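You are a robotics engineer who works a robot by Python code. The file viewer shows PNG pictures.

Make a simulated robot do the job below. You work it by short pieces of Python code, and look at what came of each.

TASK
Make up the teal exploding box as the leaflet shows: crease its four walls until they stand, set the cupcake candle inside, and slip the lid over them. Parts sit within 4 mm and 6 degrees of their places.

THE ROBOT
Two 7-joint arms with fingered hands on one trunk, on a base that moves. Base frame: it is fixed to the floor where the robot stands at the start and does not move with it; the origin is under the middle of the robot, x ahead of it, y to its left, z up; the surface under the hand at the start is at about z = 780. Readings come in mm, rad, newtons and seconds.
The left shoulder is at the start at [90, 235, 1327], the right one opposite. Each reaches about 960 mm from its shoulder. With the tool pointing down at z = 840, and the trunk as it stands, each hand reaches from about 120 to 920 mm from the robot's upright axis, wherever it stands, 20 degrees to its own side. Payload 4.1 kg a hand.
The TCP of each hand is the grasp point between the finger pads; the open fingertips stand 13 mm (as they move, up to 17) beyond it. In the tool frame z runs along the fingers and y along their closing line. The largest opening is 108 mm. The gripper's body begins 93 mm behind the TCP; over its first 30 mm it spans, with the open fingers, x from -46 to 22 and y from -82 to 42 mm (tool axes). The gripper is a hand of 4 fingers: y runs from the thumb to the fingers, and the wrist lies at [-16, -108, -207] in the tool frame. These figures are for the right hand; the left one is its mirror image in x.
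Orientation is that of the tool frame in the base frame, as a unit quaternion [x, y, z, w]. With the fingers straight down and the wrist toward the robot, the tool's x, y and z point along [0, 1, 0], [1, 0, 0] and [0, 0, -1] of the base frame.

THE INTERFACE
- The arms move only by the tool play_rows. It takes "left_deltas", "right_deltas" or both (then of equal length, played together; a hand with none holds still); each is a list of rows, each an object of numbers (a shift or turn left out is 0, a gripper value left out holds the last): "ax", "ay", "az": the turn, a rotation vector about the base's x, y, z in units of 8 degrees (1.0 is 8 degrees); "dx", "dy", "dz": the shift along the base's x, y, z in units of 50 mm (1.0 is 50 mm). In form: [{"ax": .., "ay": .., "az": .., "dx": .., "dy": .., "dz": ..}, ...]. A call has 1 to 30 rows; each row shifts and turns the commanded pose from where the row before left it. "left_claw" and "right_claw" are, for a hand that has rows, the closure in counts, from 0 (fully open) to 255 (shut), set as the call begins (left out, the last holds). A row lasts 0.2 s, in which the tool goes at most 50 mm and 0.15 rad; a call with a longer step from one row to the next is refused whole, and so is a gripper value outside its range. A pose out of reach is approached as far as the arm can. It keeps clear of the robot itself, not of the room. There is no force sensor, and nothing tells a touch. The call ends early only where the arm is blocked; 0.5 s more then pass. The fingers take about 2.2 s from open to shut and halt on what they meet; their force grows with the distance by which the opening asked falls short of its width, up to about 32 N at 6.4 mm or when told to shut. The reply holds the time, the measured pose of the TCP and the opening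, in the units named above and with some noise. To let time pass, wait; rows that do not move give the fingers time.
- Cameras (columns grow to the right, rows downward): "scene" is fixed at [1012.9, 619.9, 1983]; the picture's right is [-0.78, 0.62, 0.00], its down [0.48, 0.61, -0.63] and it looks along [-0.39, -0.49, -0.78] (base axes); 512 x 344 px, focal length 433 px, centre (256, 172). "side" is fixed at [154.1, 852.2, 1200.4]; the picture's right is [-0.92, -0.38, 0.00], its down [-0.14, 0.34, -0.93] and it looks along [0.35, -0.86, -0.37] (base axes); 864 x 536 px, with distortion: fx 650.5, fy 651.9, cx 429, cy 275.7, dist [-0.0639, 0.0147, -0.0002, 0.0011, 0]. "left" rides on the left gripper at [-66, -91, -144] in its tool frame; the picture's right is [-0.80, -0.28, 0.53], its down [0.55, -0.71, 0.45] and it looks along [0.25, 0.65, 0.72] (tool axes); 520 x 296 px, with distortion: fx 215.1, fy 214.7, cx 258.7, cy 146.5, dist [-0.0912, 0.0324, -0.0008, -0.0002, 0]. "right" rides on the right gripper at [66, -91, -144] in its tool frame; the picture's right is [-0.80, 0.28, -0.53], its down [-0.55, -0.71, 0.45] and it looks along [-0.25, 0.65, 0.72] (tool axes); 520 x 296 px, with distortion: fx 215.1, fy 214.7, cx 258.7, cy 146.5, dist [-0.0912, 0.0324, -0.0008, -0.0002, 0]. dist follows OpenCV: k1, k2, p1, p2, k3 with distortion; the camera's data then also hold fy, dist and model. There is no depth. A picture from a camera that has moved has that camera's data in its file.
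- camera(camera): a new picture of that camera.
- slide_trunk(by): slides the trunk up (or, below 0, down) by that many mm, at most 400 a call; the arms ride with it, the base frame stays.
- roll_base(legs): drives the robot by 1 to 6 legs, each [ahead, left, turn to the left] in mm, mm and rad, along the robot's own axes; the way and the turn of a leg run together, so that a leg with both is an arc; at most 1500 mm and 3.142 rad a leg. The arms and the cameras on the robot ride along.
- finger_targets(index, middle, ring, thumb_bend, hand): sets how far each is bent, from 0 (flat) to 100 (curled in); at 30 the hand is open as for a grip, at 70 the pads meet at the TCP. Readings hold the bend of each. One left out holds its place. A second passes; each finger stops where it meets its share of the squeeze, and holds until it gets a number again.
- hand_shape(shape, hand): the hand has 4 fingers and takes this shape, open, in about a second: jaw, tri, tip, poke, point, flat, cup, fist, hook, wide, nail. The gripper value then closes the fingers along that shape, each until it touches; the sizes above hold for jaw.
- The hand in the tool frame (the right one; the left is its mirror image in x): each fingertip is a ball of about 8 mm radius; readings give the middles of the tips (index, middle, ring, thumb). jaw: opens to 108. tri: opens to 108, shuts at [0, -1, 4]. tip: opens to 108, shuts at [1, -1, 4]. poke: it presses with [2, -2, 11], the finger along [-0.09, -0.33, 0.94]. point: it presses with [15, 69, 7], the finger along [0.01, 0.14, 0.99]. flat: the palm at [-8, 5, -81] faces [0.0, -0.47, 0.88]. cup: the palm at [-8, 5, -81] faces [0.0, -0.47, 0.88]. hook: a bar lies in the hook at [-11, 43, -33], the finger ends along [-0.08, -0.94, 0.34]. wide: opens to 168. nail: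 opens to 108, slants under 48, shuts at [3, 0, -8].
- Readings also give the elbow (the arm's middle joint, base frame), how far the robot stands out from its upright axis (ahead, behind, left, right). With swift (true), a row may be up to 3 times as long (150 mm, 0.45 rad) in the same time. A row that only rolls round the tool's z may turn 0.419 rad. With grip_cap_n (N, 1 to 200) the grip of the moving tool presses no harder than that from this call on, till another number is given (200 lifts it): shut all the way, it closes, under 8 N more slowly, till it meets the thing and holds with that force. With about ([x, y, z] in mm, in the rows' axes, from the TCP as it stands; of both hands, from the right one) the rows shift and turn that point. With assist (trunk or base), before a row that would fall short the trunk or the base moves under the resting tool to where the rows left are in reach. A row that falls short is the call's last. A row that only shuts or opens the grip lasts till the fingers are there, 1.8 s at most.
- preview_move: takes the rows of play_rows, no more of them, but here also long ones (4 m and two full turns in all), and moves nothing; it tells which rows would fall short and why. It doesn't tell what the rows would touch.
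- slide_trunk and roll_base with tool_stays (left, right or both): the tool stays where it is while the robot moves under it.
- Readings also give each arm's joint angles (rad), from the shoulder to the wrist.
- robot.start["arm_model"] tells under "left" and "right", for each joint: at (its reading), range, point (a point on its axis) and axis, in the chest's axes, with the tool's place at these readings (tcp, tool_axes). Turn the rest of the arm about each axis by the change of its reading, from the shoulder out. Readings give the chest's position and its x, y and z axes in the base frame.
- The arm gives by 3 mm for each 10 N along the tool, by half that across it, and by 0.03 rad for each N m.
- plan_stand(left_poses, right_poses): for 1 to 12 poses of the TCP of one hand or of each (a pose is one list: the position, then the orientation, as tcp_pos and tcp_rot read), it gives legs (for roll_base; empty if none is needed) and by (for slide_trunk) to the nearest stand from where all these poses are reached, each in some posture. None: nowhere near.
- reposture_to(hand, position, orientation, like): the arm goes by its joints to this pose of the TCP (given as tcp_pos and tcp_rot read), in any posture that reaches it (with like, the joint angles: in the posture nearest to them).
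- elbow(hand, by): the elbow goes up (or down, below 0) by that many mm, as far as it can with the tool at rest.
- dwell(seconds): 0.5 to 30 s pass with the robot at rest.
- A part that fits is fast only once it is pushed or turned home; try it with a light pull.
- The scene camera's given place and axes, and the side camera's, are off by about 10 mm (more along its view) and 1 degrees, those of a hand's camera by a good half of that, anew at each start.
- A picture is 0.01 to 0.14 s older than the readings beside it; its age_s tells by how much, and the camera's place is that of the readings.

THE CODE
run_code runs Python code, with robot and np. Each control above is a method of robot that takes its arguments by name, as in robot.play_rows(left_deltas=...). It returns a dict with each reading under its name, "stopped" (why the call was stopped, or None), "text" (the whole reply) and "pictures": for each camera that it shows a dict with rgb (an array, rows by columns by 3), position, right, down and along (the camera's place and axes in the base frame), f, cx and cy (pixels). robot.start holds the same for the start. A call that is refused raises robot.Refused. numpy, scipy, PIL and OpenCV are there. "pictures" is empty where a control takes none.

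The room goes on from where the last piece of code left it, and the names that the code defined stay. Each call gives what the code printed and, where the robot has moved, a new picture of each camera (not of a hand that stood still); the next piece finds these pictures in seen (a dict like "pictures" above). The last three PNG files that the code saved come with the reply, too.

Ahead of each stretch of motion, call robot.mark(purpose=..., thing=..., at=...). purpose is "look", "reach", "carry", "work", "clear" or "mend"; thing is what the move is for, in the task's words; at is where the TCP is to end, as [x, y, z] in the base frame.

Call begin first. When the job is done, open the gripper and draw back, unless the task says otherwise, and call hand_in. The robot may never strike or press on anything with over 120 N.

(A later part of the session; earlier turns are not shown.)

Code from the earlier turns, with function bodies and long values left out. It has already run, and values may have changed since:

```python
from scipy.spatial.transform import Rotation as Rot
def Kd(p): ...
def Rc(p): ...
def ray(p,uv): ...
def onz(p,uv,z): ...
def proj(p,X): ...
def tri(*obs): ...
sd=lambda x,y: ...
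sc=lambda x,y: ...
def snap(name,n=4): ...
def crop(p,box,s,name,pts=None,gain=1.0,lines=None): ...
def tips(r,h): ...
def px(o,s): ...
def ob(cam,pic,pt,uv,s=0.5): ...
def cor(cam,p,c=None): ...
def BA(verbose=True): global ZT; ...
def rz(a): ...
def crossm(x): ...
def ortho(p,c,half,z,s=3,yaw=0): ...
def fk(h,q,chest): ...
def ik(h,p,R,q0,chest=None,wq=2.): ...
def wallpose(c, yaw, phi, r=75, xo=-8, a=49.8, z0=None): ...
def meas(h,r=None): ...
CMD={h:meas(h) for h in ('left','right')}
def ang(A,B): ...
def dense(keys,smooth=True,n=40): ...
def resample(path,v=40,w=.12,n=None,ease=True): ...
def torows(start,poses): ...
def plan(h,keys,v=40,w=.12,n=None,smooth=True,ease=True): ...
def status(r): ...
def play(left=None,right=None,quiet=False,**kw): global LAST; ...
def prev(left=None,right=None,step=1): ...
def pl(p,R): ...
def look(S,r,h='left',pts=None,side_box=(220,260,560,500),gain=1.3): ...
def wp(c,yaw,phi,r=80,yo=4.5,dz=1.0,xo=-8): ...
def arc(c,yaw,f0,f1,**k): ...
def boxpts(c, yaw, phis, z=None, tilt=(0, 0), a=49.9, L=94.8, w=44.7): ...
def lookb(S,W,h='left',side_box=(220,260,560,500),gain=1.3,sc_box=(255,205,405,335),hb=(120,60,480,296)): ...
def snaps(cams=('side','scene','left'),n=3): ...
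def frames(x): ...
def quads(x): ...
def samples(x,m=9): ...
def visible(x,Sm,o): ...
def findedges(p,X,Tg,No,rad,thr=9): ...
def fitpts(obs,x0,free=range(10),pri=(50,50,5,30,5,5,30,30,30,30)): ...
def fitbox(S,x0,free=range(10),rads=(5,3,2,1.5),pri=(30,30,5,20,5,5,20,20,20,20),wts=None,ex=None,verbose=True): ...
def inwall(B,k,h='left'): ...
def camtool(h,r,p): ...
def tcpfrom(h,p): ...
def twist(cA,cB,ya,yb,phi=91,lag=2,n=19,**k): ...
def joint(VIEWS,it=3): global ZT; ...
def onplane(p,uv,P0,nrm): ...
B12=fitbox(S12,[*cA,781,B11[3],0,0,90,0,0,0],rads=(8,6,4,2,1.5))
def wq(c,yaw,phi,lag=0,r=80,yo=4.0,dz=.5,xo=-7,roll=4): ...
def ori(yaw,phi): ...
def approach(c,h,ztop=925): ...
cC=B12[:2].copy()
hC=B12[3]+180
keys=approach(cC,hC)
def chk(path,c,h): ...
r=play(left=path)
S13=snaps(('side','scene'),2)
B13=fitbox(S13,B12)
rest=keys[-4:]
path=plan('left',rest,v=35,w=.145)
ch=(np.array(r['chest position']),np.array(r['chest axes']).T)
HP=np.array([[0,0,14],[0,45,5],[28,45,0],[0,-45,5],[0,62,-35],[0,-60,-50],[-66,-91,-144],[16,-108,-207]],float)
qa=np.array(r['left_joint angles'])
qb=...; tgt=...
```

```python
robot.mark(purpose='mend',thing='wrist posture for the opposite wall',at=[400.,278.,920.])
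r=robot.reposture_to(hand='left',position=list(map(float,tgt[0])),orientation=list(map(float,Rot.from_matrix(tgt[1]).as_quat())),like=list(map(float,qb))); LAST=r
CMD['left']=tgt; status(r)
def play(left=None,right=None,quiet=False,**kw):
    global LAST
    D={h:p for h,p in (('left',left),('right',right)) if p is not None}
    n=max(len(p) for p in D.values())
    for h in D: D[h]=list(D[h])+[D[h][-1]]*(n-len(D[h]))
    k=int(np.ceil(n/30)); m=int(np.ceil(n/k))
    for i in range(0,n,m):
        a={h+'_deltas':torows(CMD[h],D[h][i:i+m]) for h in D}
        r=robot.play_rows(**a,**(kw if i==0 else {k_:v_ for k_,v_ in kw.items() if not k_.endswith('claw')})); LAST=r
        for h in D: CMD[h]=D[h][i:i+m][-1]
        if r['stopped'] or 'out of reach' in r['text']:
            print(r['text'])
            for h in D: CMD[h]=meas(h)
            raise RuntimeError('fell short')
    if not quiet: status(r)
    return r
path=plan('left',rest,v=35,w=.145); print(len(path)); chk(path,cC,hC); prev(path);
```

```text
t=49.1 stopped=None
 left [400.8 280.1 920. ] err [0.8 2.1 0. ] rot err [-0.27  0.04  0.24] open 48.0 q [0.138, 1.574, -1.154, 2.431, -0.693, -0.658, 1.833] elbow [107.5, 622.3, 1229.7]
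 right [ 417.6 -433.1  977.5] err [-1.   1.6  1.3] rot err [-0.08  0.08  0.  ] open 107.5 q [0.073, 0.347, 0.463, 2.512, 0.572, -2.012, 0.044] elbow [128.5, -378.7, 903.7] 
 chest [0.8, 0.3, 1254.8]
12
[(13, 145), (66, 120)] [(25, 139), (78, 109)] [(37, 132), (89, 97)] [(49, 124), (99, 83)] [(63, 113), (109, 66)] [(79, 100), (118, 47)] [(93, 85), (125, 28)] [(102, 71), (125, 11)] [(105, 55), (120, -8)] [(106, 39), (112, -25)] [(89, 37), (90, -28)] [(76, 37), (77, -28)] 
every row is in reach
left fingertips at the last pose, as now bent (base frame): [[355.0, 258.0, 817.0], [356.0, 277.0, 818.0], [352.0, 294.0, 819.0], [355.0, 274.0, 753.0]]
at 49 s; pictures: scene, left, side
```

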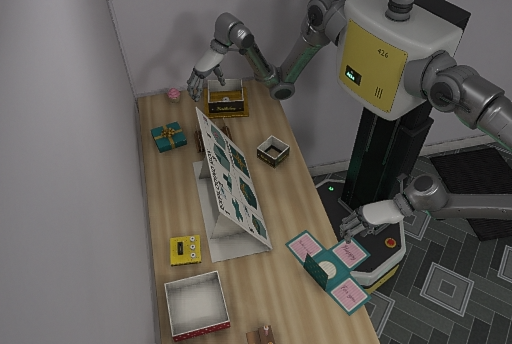

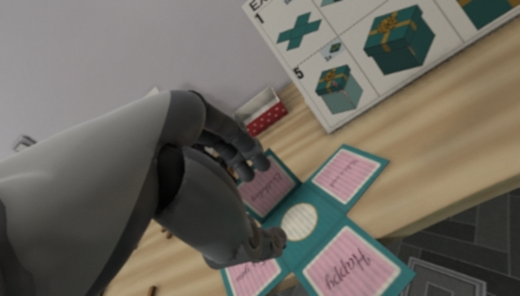

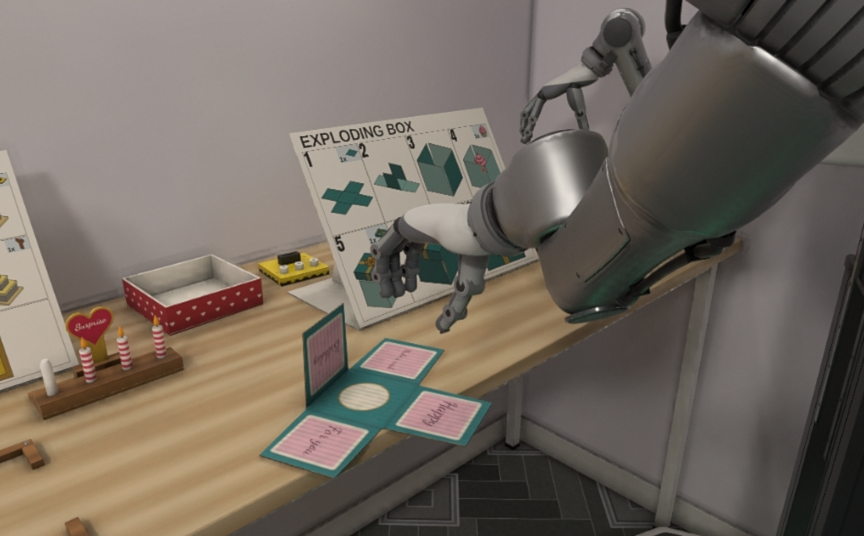

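```python
robot.mark(purpose='reach',thing='opposite wall of the exploding box',at=list(map(float,path[-1][0])))
r=play(left=path)
def fold(c,h,f1,f0=5,lag=0,**k): return [wq(c,h,f,lag*min(1,f/40),**k) for f in np.linspace(f0,f1,max(2,int((f1-f0)/4)))]
fp=plan('left',fold(cC,hC,124),w=.125,smooth=False); pr=prev(fp)
assert 'every row' in pr['text']
robot.mark(purpose='work',thing='crease the opposite wall',at=list(map(float,fp[-1][0])))
r=play(left=[CMD['left']],left_claw=255,grip_cap_n=25,quiet=True); print(r['left_opening'],r['left_fingertips'])
assert r['left_opening']<3
r=play(left=fp)
S14=snaps()
B14=fitbox(S14,[*cC,781,B12[3],0,0,76,0,123,0],rads=(8,6,4,2,1.5)); inwall(B14,2); lookb(S14,quads(B14))
```

```text
t=51.8 stopped=None
 left [351.8 270.3 783.8] err [ 0.1   1.22 -1.36] rot err [-0.05 -0.25 -0.34] open 48.0 q [-0.08, 0.71, -1.122, 1.234, -2.122, -1.77, 2.641] elbow [54.9, 470.3, 949.3]
 right [ 417.8 -433.6  977.4] err [-0.8  1.1  1.2] rot err [-0.08  0.08  0.  ] open 107.5 q [0.073, 0.347, 0.463, 2.51, 0.571, -2.011, 0.044] elbow [128.5, -378.7, 903.7] 
 chest [2.6, -1.1, 1254.9]
every row is in reach
left fingertips at the last pose, as now bent (base frame): [[503.0, 256.0, 824.0], [504.0, 275.0, 824.0], [508.0, 292.0, 826.0], [451.0, 273.0, 861.0]]
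0.1 [[-8.1, 4.9, 3.6], [11.7, 2.9, 5.4], [26.9, 1.3, -0.3], [-0.8, -8.6, 3.3]]
t=59.1 stopped=None
 left [479.8 266.8 844.6] err [ 0.06 -0.83 -0.65] rot err [0.06 0.22 0.14] open 0.1 q [0.782, 1.138, -1.182, 2.124, 1.112, -1.3, 1.096] elbow [289.9, 547.4, 1156.9]
 right [ 417.4 -433.5  977.6] err [-1.2  1.2  1.4] rot err [-0.08  0.08  0.  ] open 107.5 q [0.075, 0.349, 0.468, 2.517, 0.576, -2.018, 0.047] elbow [126.9, -383.5, 898.3] 
 chest [3.0, 0.0, 1253.2]
fit [ 483.33  274.43  780.35 -180.31    0.01    0.04   77.53    0.86  124.63    0.42] 
  sd [0.06 0.08 0.14 0.04 0.12 0.13 0.21 0.24 0.22 0.3 ] {'side': (130, 0.36), 'scene': (81, 0.12), 'left': (129, 0.26)}
TCP in wall: r 79.4 x -7.7 n 1.9 lag -0.4 yawlag 4.1
at 59 s; pictures: scene, left, side, a.png, b.png, c.png
```

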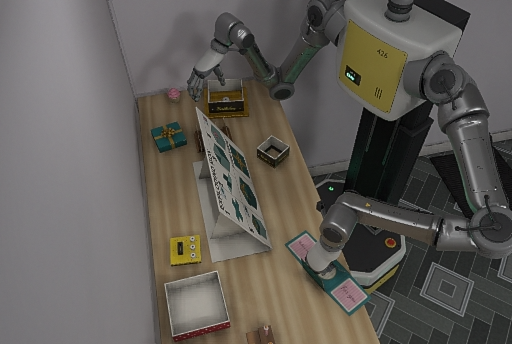

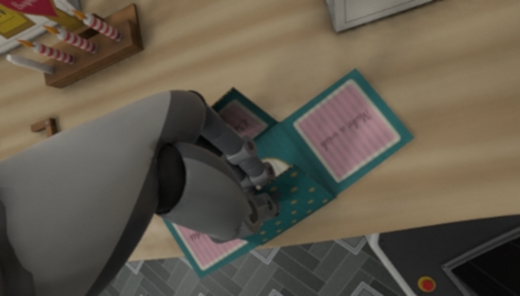

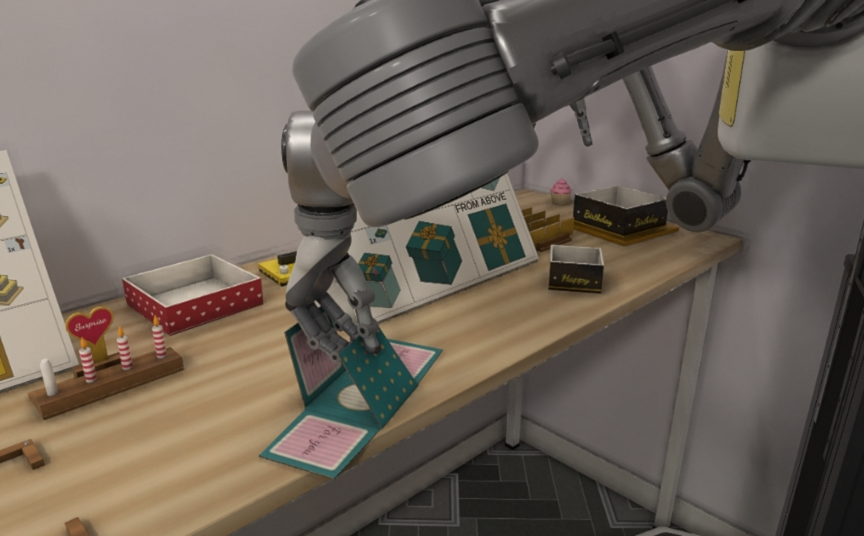

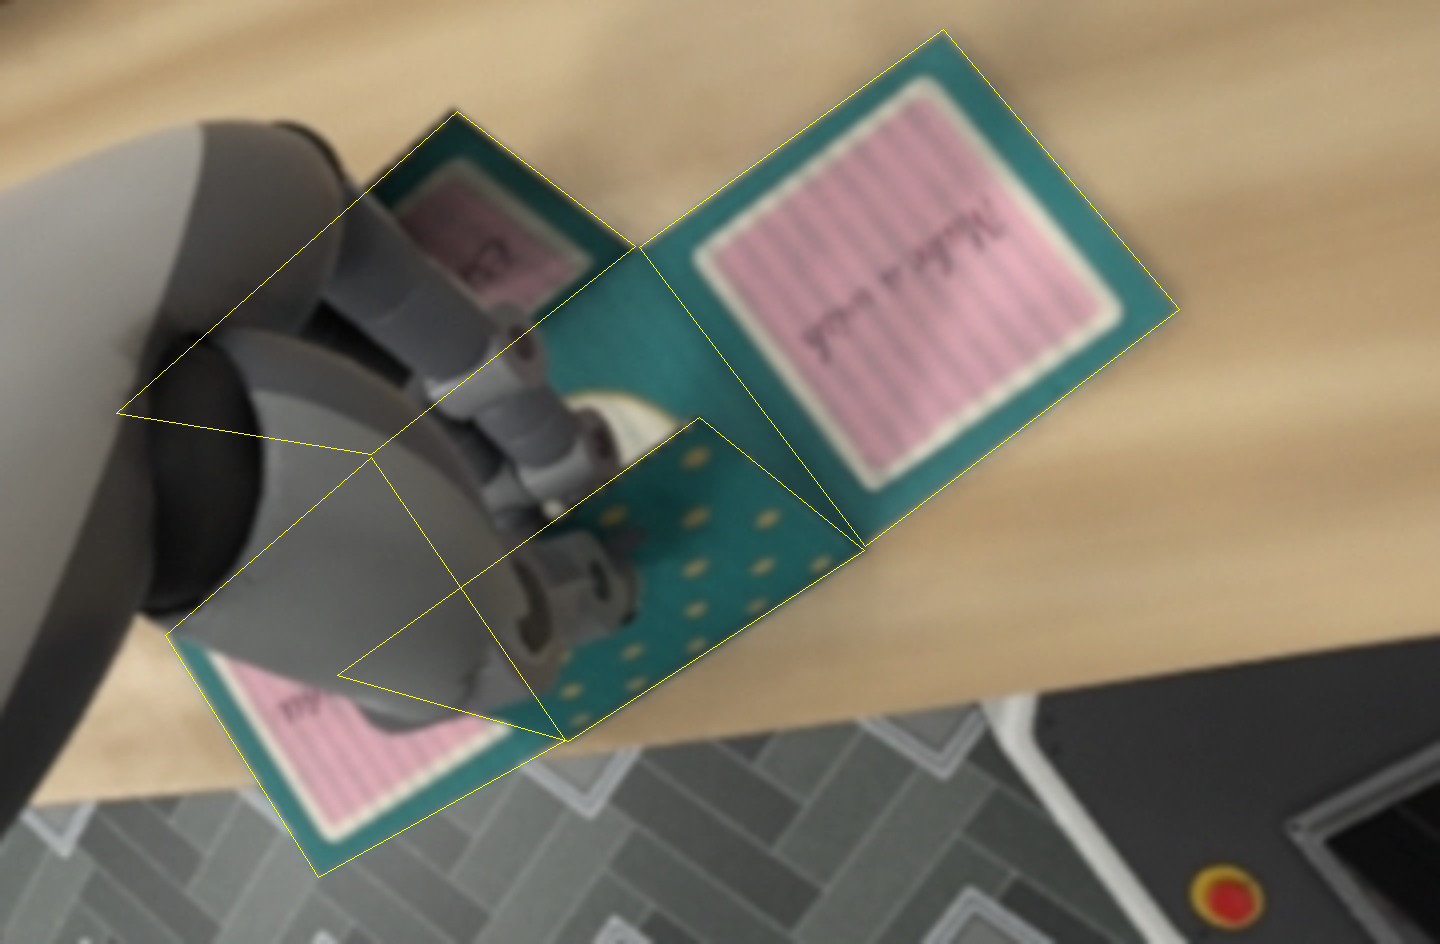

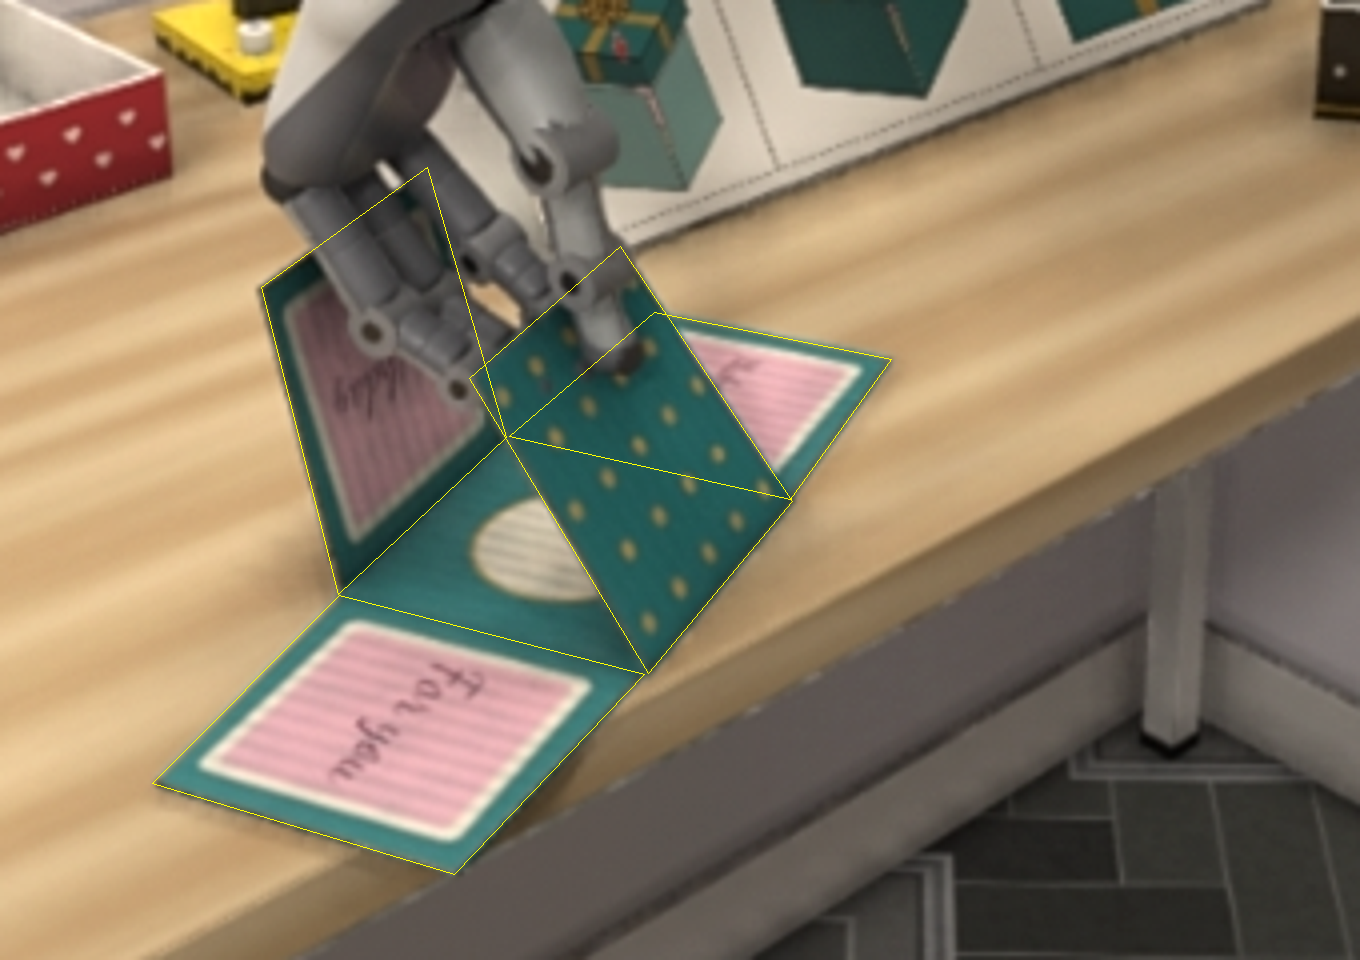

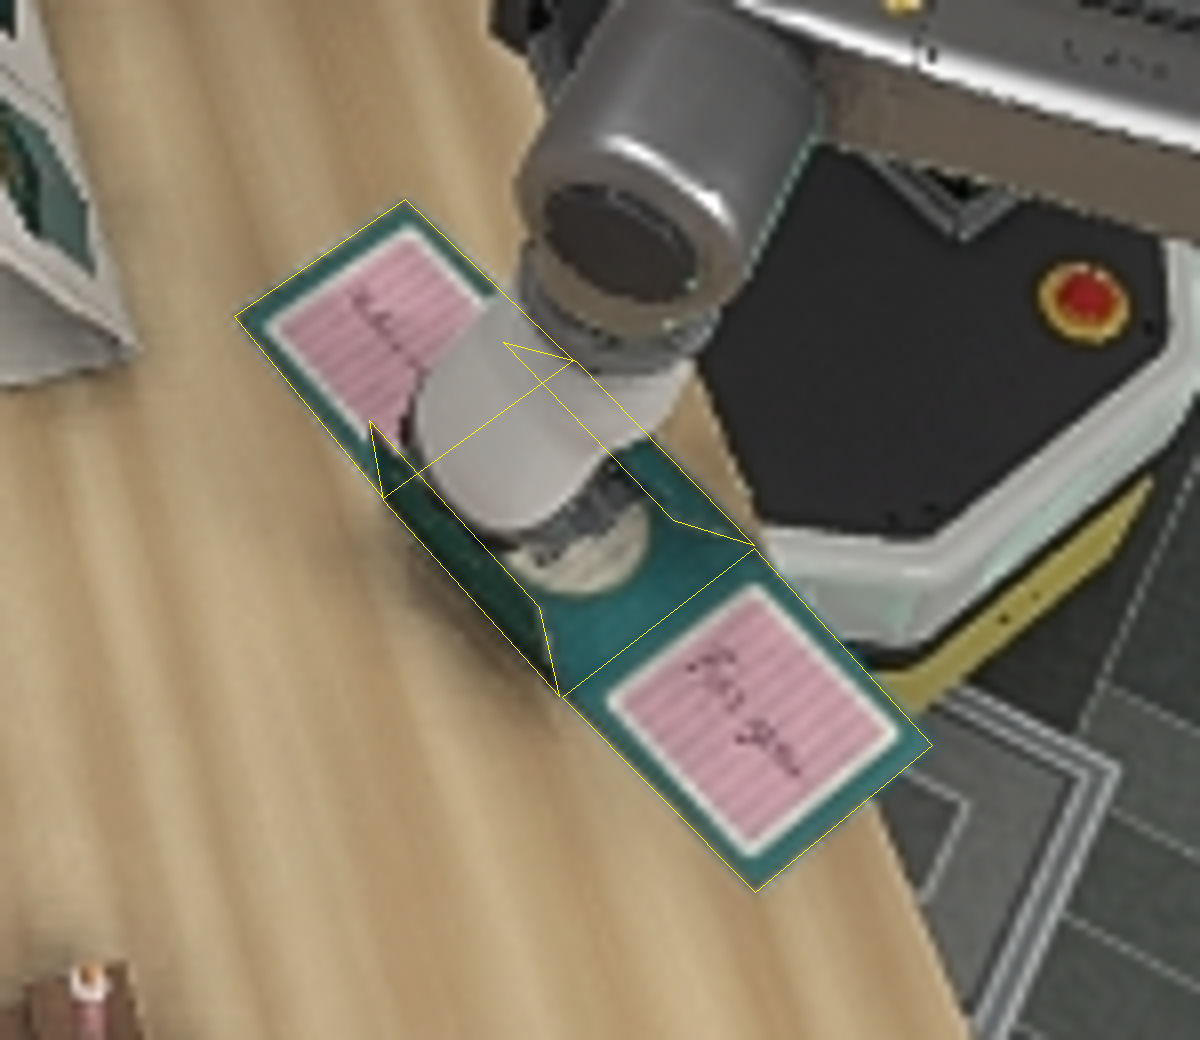

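```python
r=play(left=plan('left',[wq(cC,hC,127.5),wq(cC,hC,131)],w=.06,v=10,smooth=False))
S15=snaps()
B15=fitbox(S15,[*B14[:6],70,0,131,0],rads=(6,4,2,1.5)); inwall(B15,2); lookb(S15,quads(B15))
```

```text
t=60.4 stopped=None
 left [486.6 268.5 839.1] err [-0.6   0.95  0.19] rot err [-0.16  0.17  0.12] open 0.1 q [0.829, 1.084, -1.183, 2.002, 1.265, -1.349, 1.009] elbow [309.8, 533.9, 1151.7]
 right [ 417.6 -433.5  977.5] err [-1.   1.2  1.3] rot err [-0.08  0.08  0.  ] open 107.5 q [0.075, 0.349, 0.468, 2.517, 0.576, -2.018, 0.045] elbow [126.9, -383.5, 898.3] 
 chest [3.3, -0.1, 1253.2]
fit [ 482.36  274.48  781.19 -180.13    0.12   -0.13   65.74    1.28  131.84    0.32] 
  sd [0.06 0.07 0.12 0.03 0.1  0.12 0.23 0.19 0.17 0.25] {'side': (131, 0.2), 'scene': (65, 0.08), 'left': (125, 0.19)}
TCP in wall: r 79.3 x -6.1 n 1.8 lag -0.8 yawlag 4.3
at 60 s; pictures: scene, left, side, a.png, b.png, c.png
```

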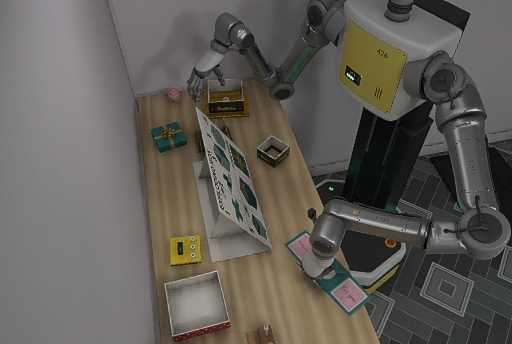

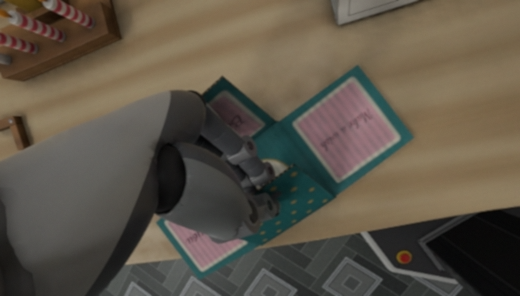

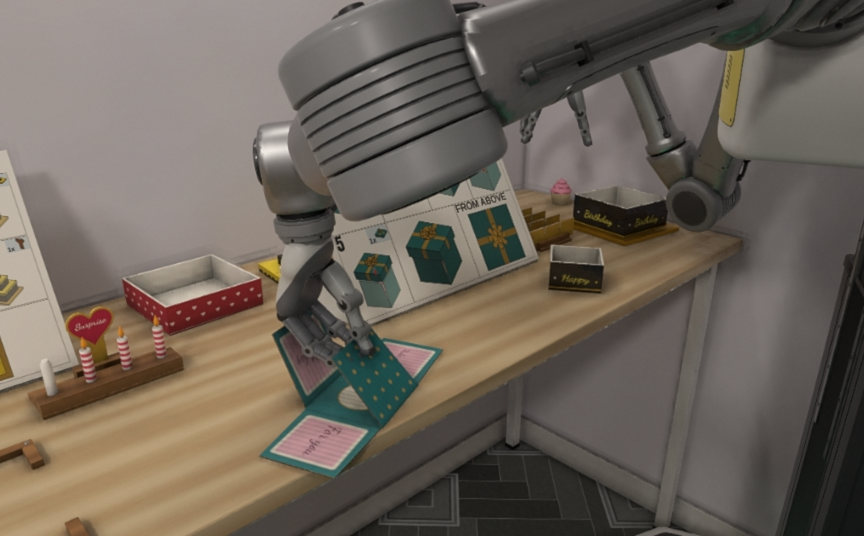

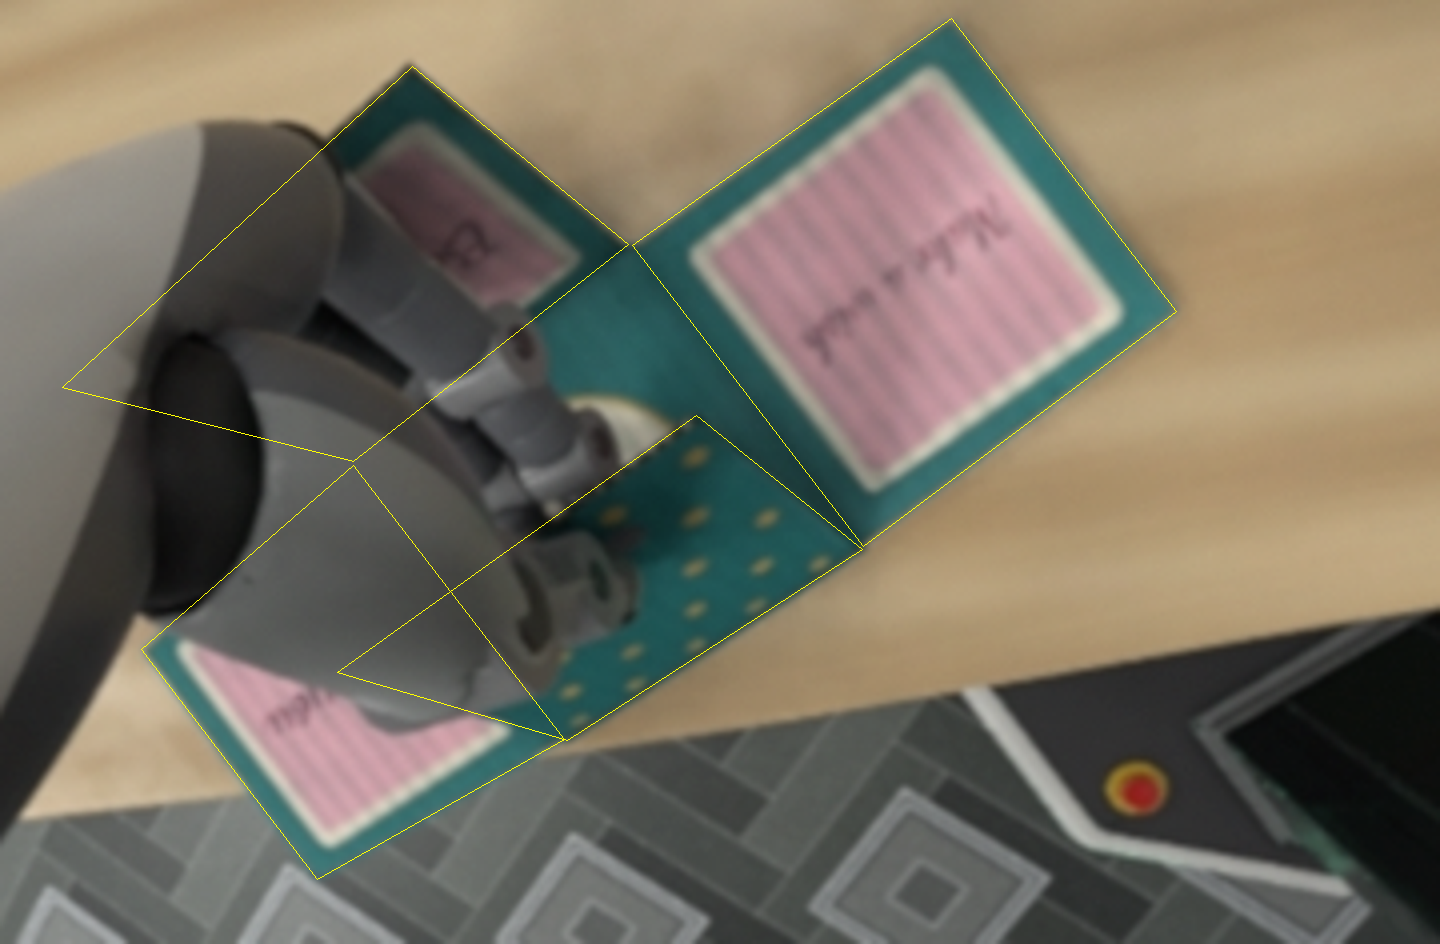

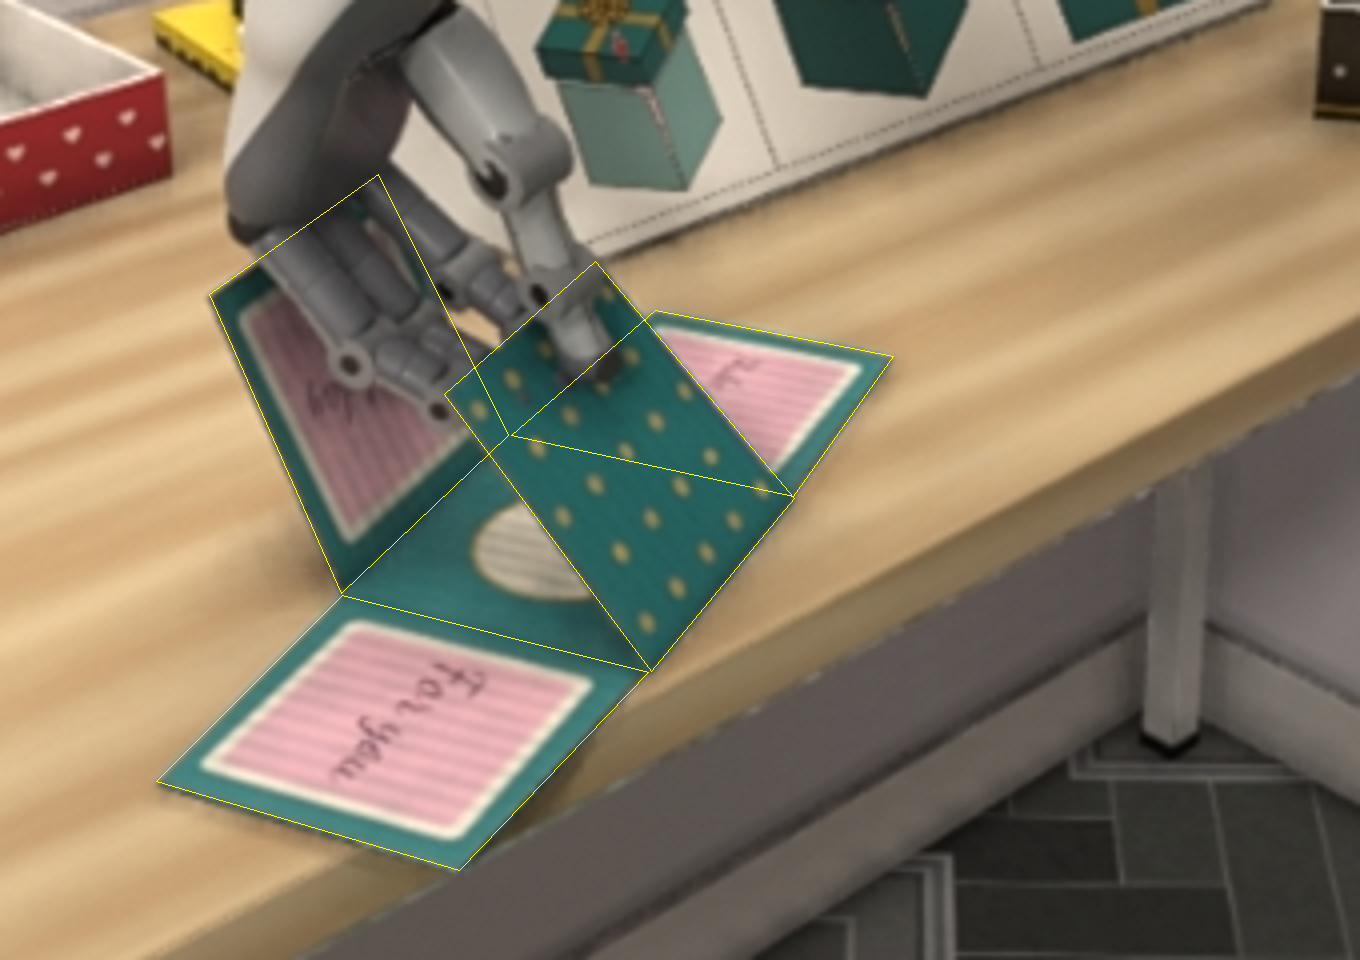

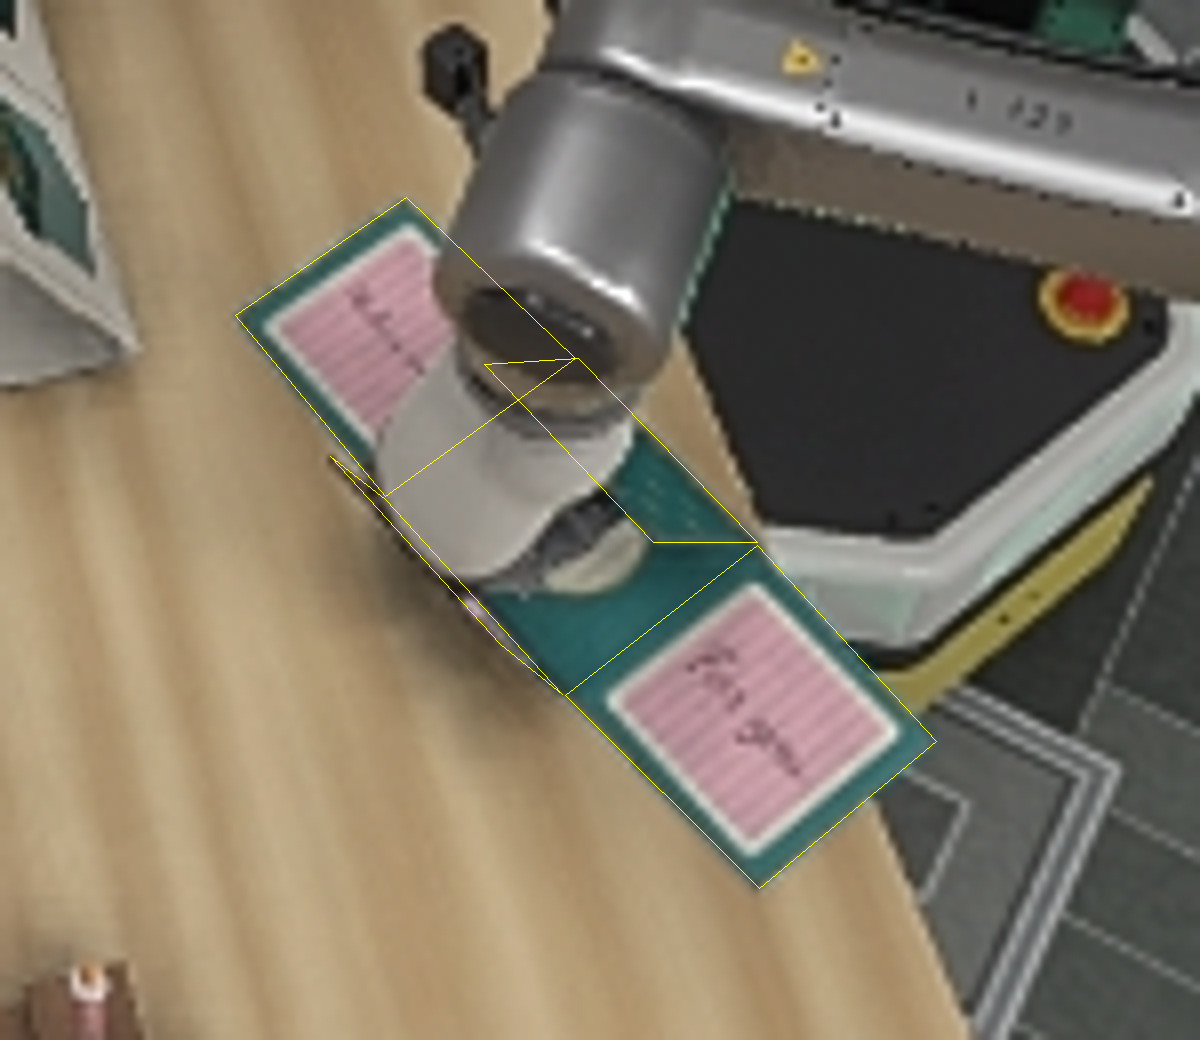

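```python
def qtrace(path,h='left',step=2):
    ch=(np.array(LAST['chest position']),np.array(LAST['chest axes']).T); q=np.array(LAST[h+'_joint angles']); Q=[]
    for p,R in path[step-1::step]:
        q,e=ik(h,p,R,q,ch,wq=6.); Q.append(np.r_[q,e])
    return np.array(Q)
back=[wq(cC,hC,f,-1,yo=2.5) for f in np.linspace(127,106,5)]
tw=[wq(cC,hC-3-87*t,103-4*t-8*t**4,-2-2*t,yo=2.5,dz=1) for t in np.linspace(0,1,12)]
path=plan('left',back+tw,w=.14,v=30,smooth=False); print(len(path))
print(qtrace(path))
pr=prev(path); print(pr.keys())
assert 'every row' in pr['text']
robot.mark(purpose='carry',thing='turn the box blank so the third wall overhangs',at=list(map(float,path[-1][0])))
r=play(left=path)
robot.mark(purpose='clear',thing='let go of the second wall',at=list(map(float,CMD['left'][0])))
r=play(left=[CMD['left']],left_claw=165,quiet=True)
S16=snaps()
B16=fitbox(S16,[*cC,781,hC-90-180,0,0,90,0,91,0],rads=(8,6,4,2,1.5)); inwall(B16,2); lookb(S16,quads(B16))
```

```text
17
[[ 0.74  1.16 -1.16  2.19  1.   -1.28  1.14  0.14]
 [ 0.55  1.23 -1.13  2.37  0.58 -1.22  1.29  0.2 ]
 [ 0.52  1.31 -1.16  2.38  0.53 -1.03  1.08  0.09]
 [ 0.57  1.38 -1.21  2.35  0.64 -0.83  0.79  0.15]
 [ 0.66  1.43 -1.28  2.31  0.84 -0.66  0.42  0.25]
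 [ 0.76  1.45 -1.34  2.26  1.18 -0.57 -0.07  0.45]
 [ 0.78  1.44 -1.25  2.16  1.64 -0.64 -0.67  0.55]
 [ 0.74  1.39 -1.12  2.01  1.97 -0.82 -1.14  0.35]]
every row is in reach
left fingertips at the last pose, as now bent (base frame): [[465.0, 319.0, 858.0], [484.0, 317.0, 858.0], [502.0, 317.0, 862.0], [475.0, 329.0, 858.0]]
dict_keys(['stopped', 'text', 'every row is in reach', 'left fingertips at the last pose, as now bent (base frame)', 'pictures'])
t=64.3 stopped=None
 left [473.8 319.8 861.8] err [-1.59 -1.09  0.19] rot err [-0.11 -0.25  0.18] open 0.1 q [0.922, 1.408, -1.353, 1.981, 2.122, -0.757, -1.3] elbow [249.5, 585.5, 1253.3]
 right [ 417.7 -433.1  977.5] err [-0.9  1.6  1.3] rot err [-0.08  0.08  0.  ] open 107.5 q [0.068, 0.346, 0.464, 2.513, 0.571, -2.007, 0.04] elbow [129.6, -378.9, 903.6] 
 chest [3.0, 0.1, 1257.2]
fit [ 485.63  274.    780.08 -265.68   -0.22    0.04   79.98    0.96   90.94    1.76] 
  sd [0.09 0.13 0.18 0.07 0.15 0.13 0.36 0.33 0.29 0.27] {'side': (121, 0.22), 'scene': (83, 0.23), 'left': (96, 0.24)}
TCP in wall: r 81.6 x -8.1 n 2.0 lag -3.9 yawlag 8.7
at 66 s; pictures: scene, left, side, a.png, b.png, c.png
```

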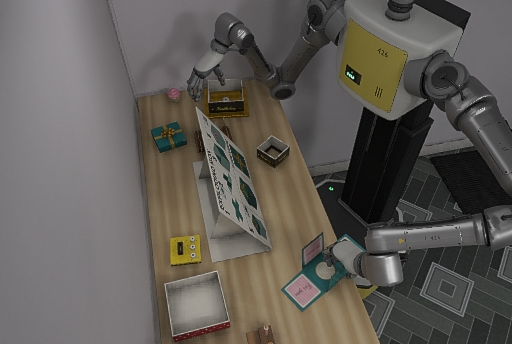

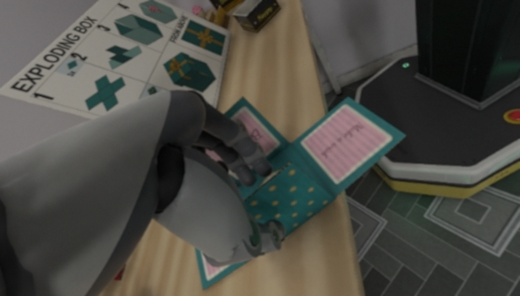

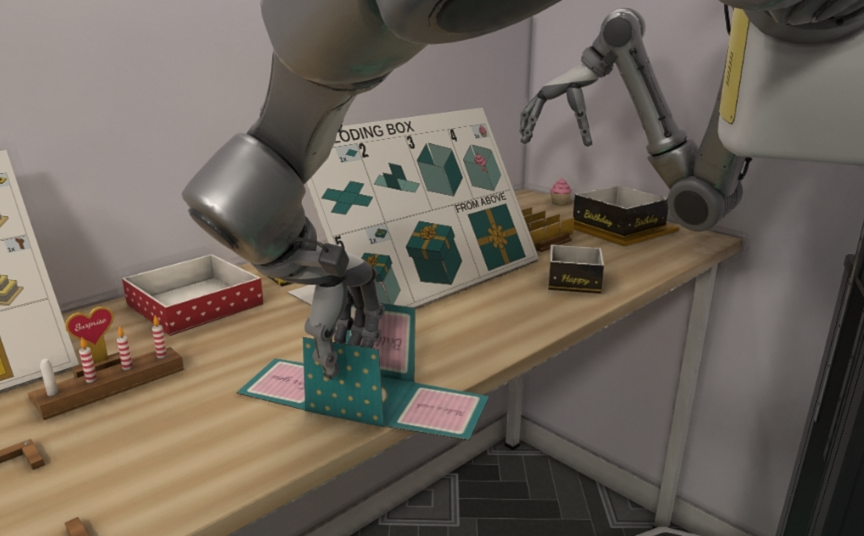

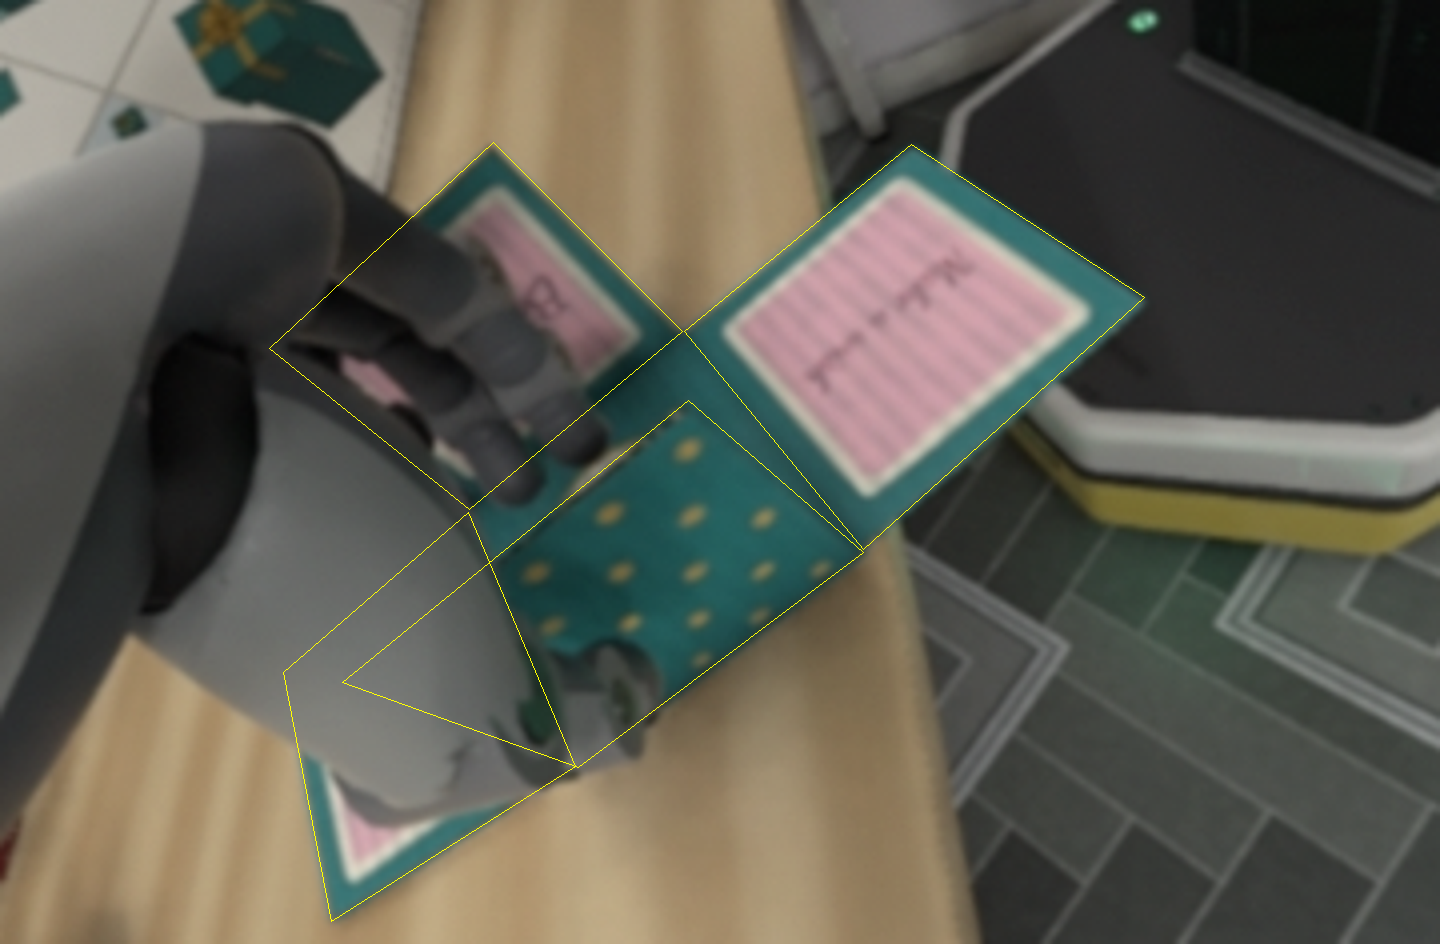

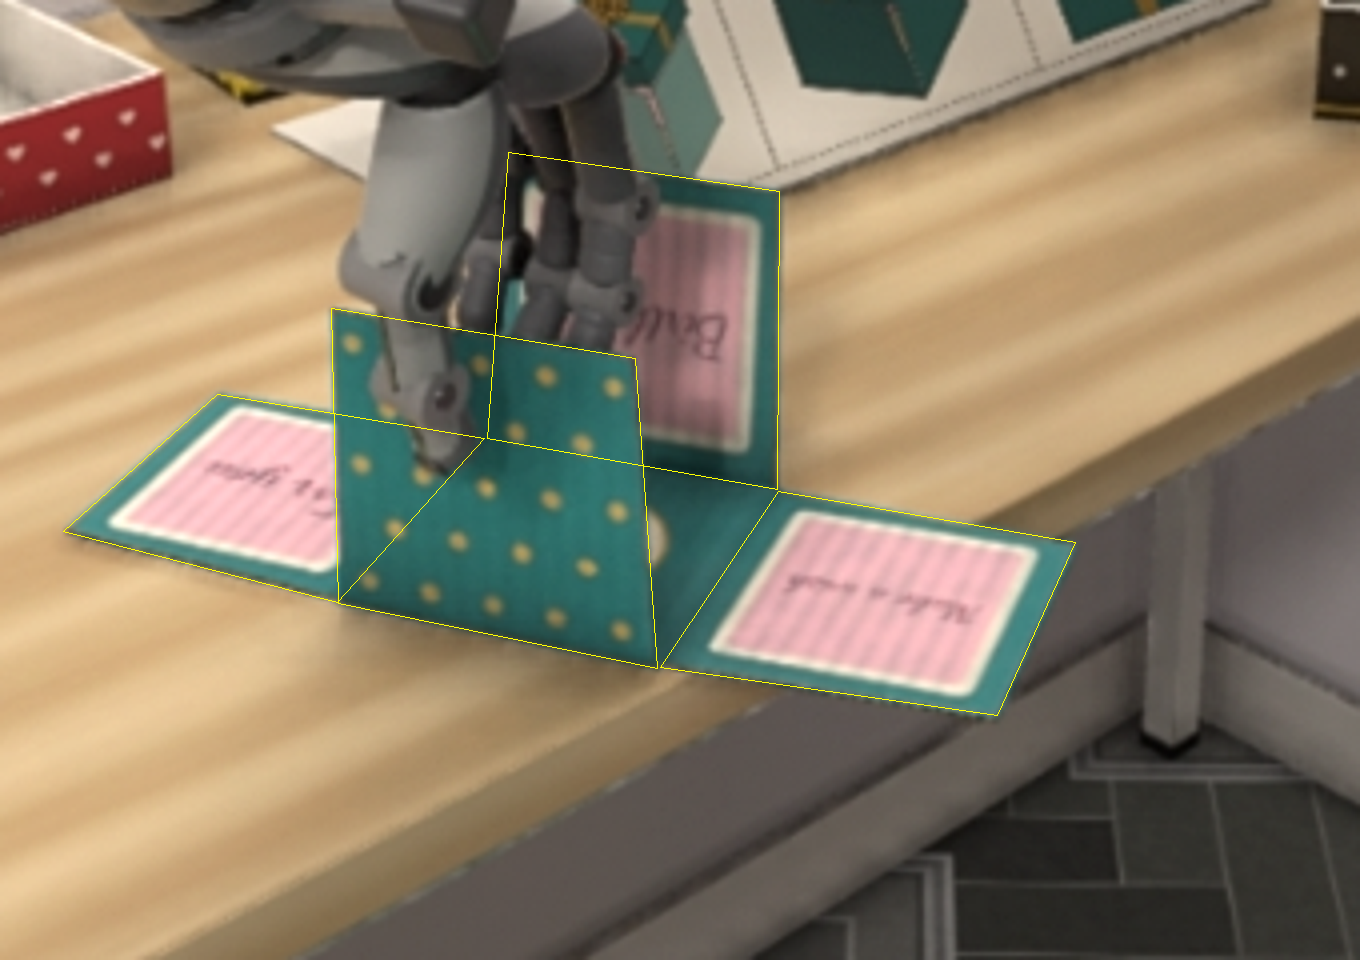

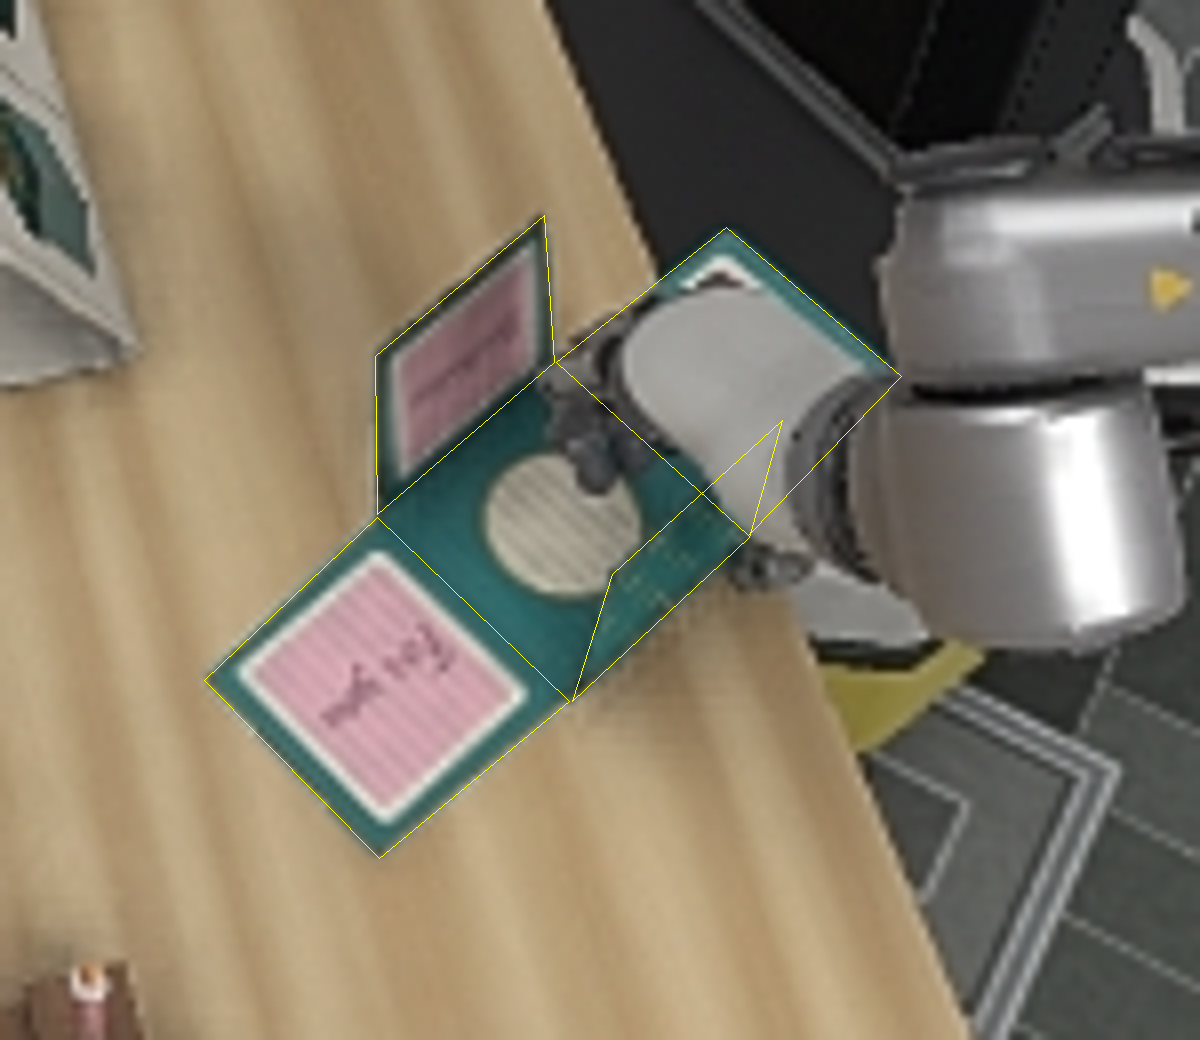

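```python
cD=B16[:2].copy(); hD=B16[3]+270; print(cD,hD)
def tail(c,h): return [(wq(c,h,0,r=84)[0]+[0,0,72],ori(h,50)),(wq(c,h,0,r=117)[0]+[0,0,34],ori(h,20)@rz(3)),(wq(c,h,0,r=111)[0]+[0,0,1],ori(h,4)@rz(4)),wq(c,h,0,yo=3)]
p0,R0=CMD['left']
keys=[(p0+[0,0,24],R0),(p0+[-4,0,42],ori(-88,92)),(np.array([440,315,903.]),ori(-55,100)),(np.array([400,300,890.]),ori(-25,96)),(np.array([380,280,868.]),ori(-5,76))]+tail(cD,hD)
path=plan('left',keys,v=35,w=.145); print(len(path))
print(qtrace(path)); chk(path,cD,hD)
prev(path);
```

```text
[485.63 274.  ] 4.323235537804692
25
[[ 1.    1.47 -1.37  2.09  2.01 -0.74 -1.06  0.17]
 [ 0.96  1.51 -1.39  2.25  1.55 -0.67 -0.46  0.54]
 [ 0.83  1.54 -1.34  2.35  1.17 -0.66  0.07  0.46]
 [ 0.65  1.55 -1.25  2.43  0.83 -0.71  0.54  0.38]
 [ 0.43  1.52 -1.15  2.5   0.46 -0.82  0.99  0.34]
 [ 0.25  1.46 -1.17  2.51 -0.03 -0.92  1.4   0.89]
 [ 0.02  1.3  -1.13  2.47 -0.5  -1.07  1.62  0.21]
 [-0.13  1.13 -1.15  2.35 -0.95 -1.19  1.77  0.18]
 [-0.19  1.02 -1.2   2.16 -1.37 -1.29  1.98  0.18]
 [-0.18  0.94 -1.25  1.9  -1.7  -1.45  2.2   0.16]
 [-0.14  0.82 -1.25  1.57 -1.93 -1.64  2.37  0.16]
 [-0.07  0.68 -1.2   1.27 -2.04 -1.8   2.51  0.17]]
[(-32, 97), (-49, 95)] [(-31, 118), (-44, 120)] [(-30, 117), (-36, 123)] [(-27, 115), (-27, 124)] [(-23, 114), (-15, 125)] [(-17, 114), (-2, 125)] [(-11, 114), (10, 124)] [(-4, 111), (25, 122)] [(5, 108), (39, 118)] [(13, 104), (52, 112)] [(18, 100), (62, 105)] [(21, 96), (69, 96)] [(25, 92), (74, 86)] [(30, 90), (80, 78)] [(38, 90), (87, 72)] [(47, 90), (94, 66)] [(57, 91), (100, 60)] [(68, 89), (107, 52)] [(82, 83), (115, 41)] [(95, 74), (122, 29)] [(103, 64), (124, 15)] [(106, 50), (120, -1)] [(106, 33), (113, -19)] [(88, 29), (91, -23)] [(76, 29), (77, -23)] 
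every row is in reach
left fingertips at the last pose, as now bent (base frame): [[361.0, 248.0, 809.0], [359.0, 266.0, 812.0], [354.0, 283.0, 813.0], [359.0, 262.0, 756.0]]
at 66 s; pictures: scene, side
```

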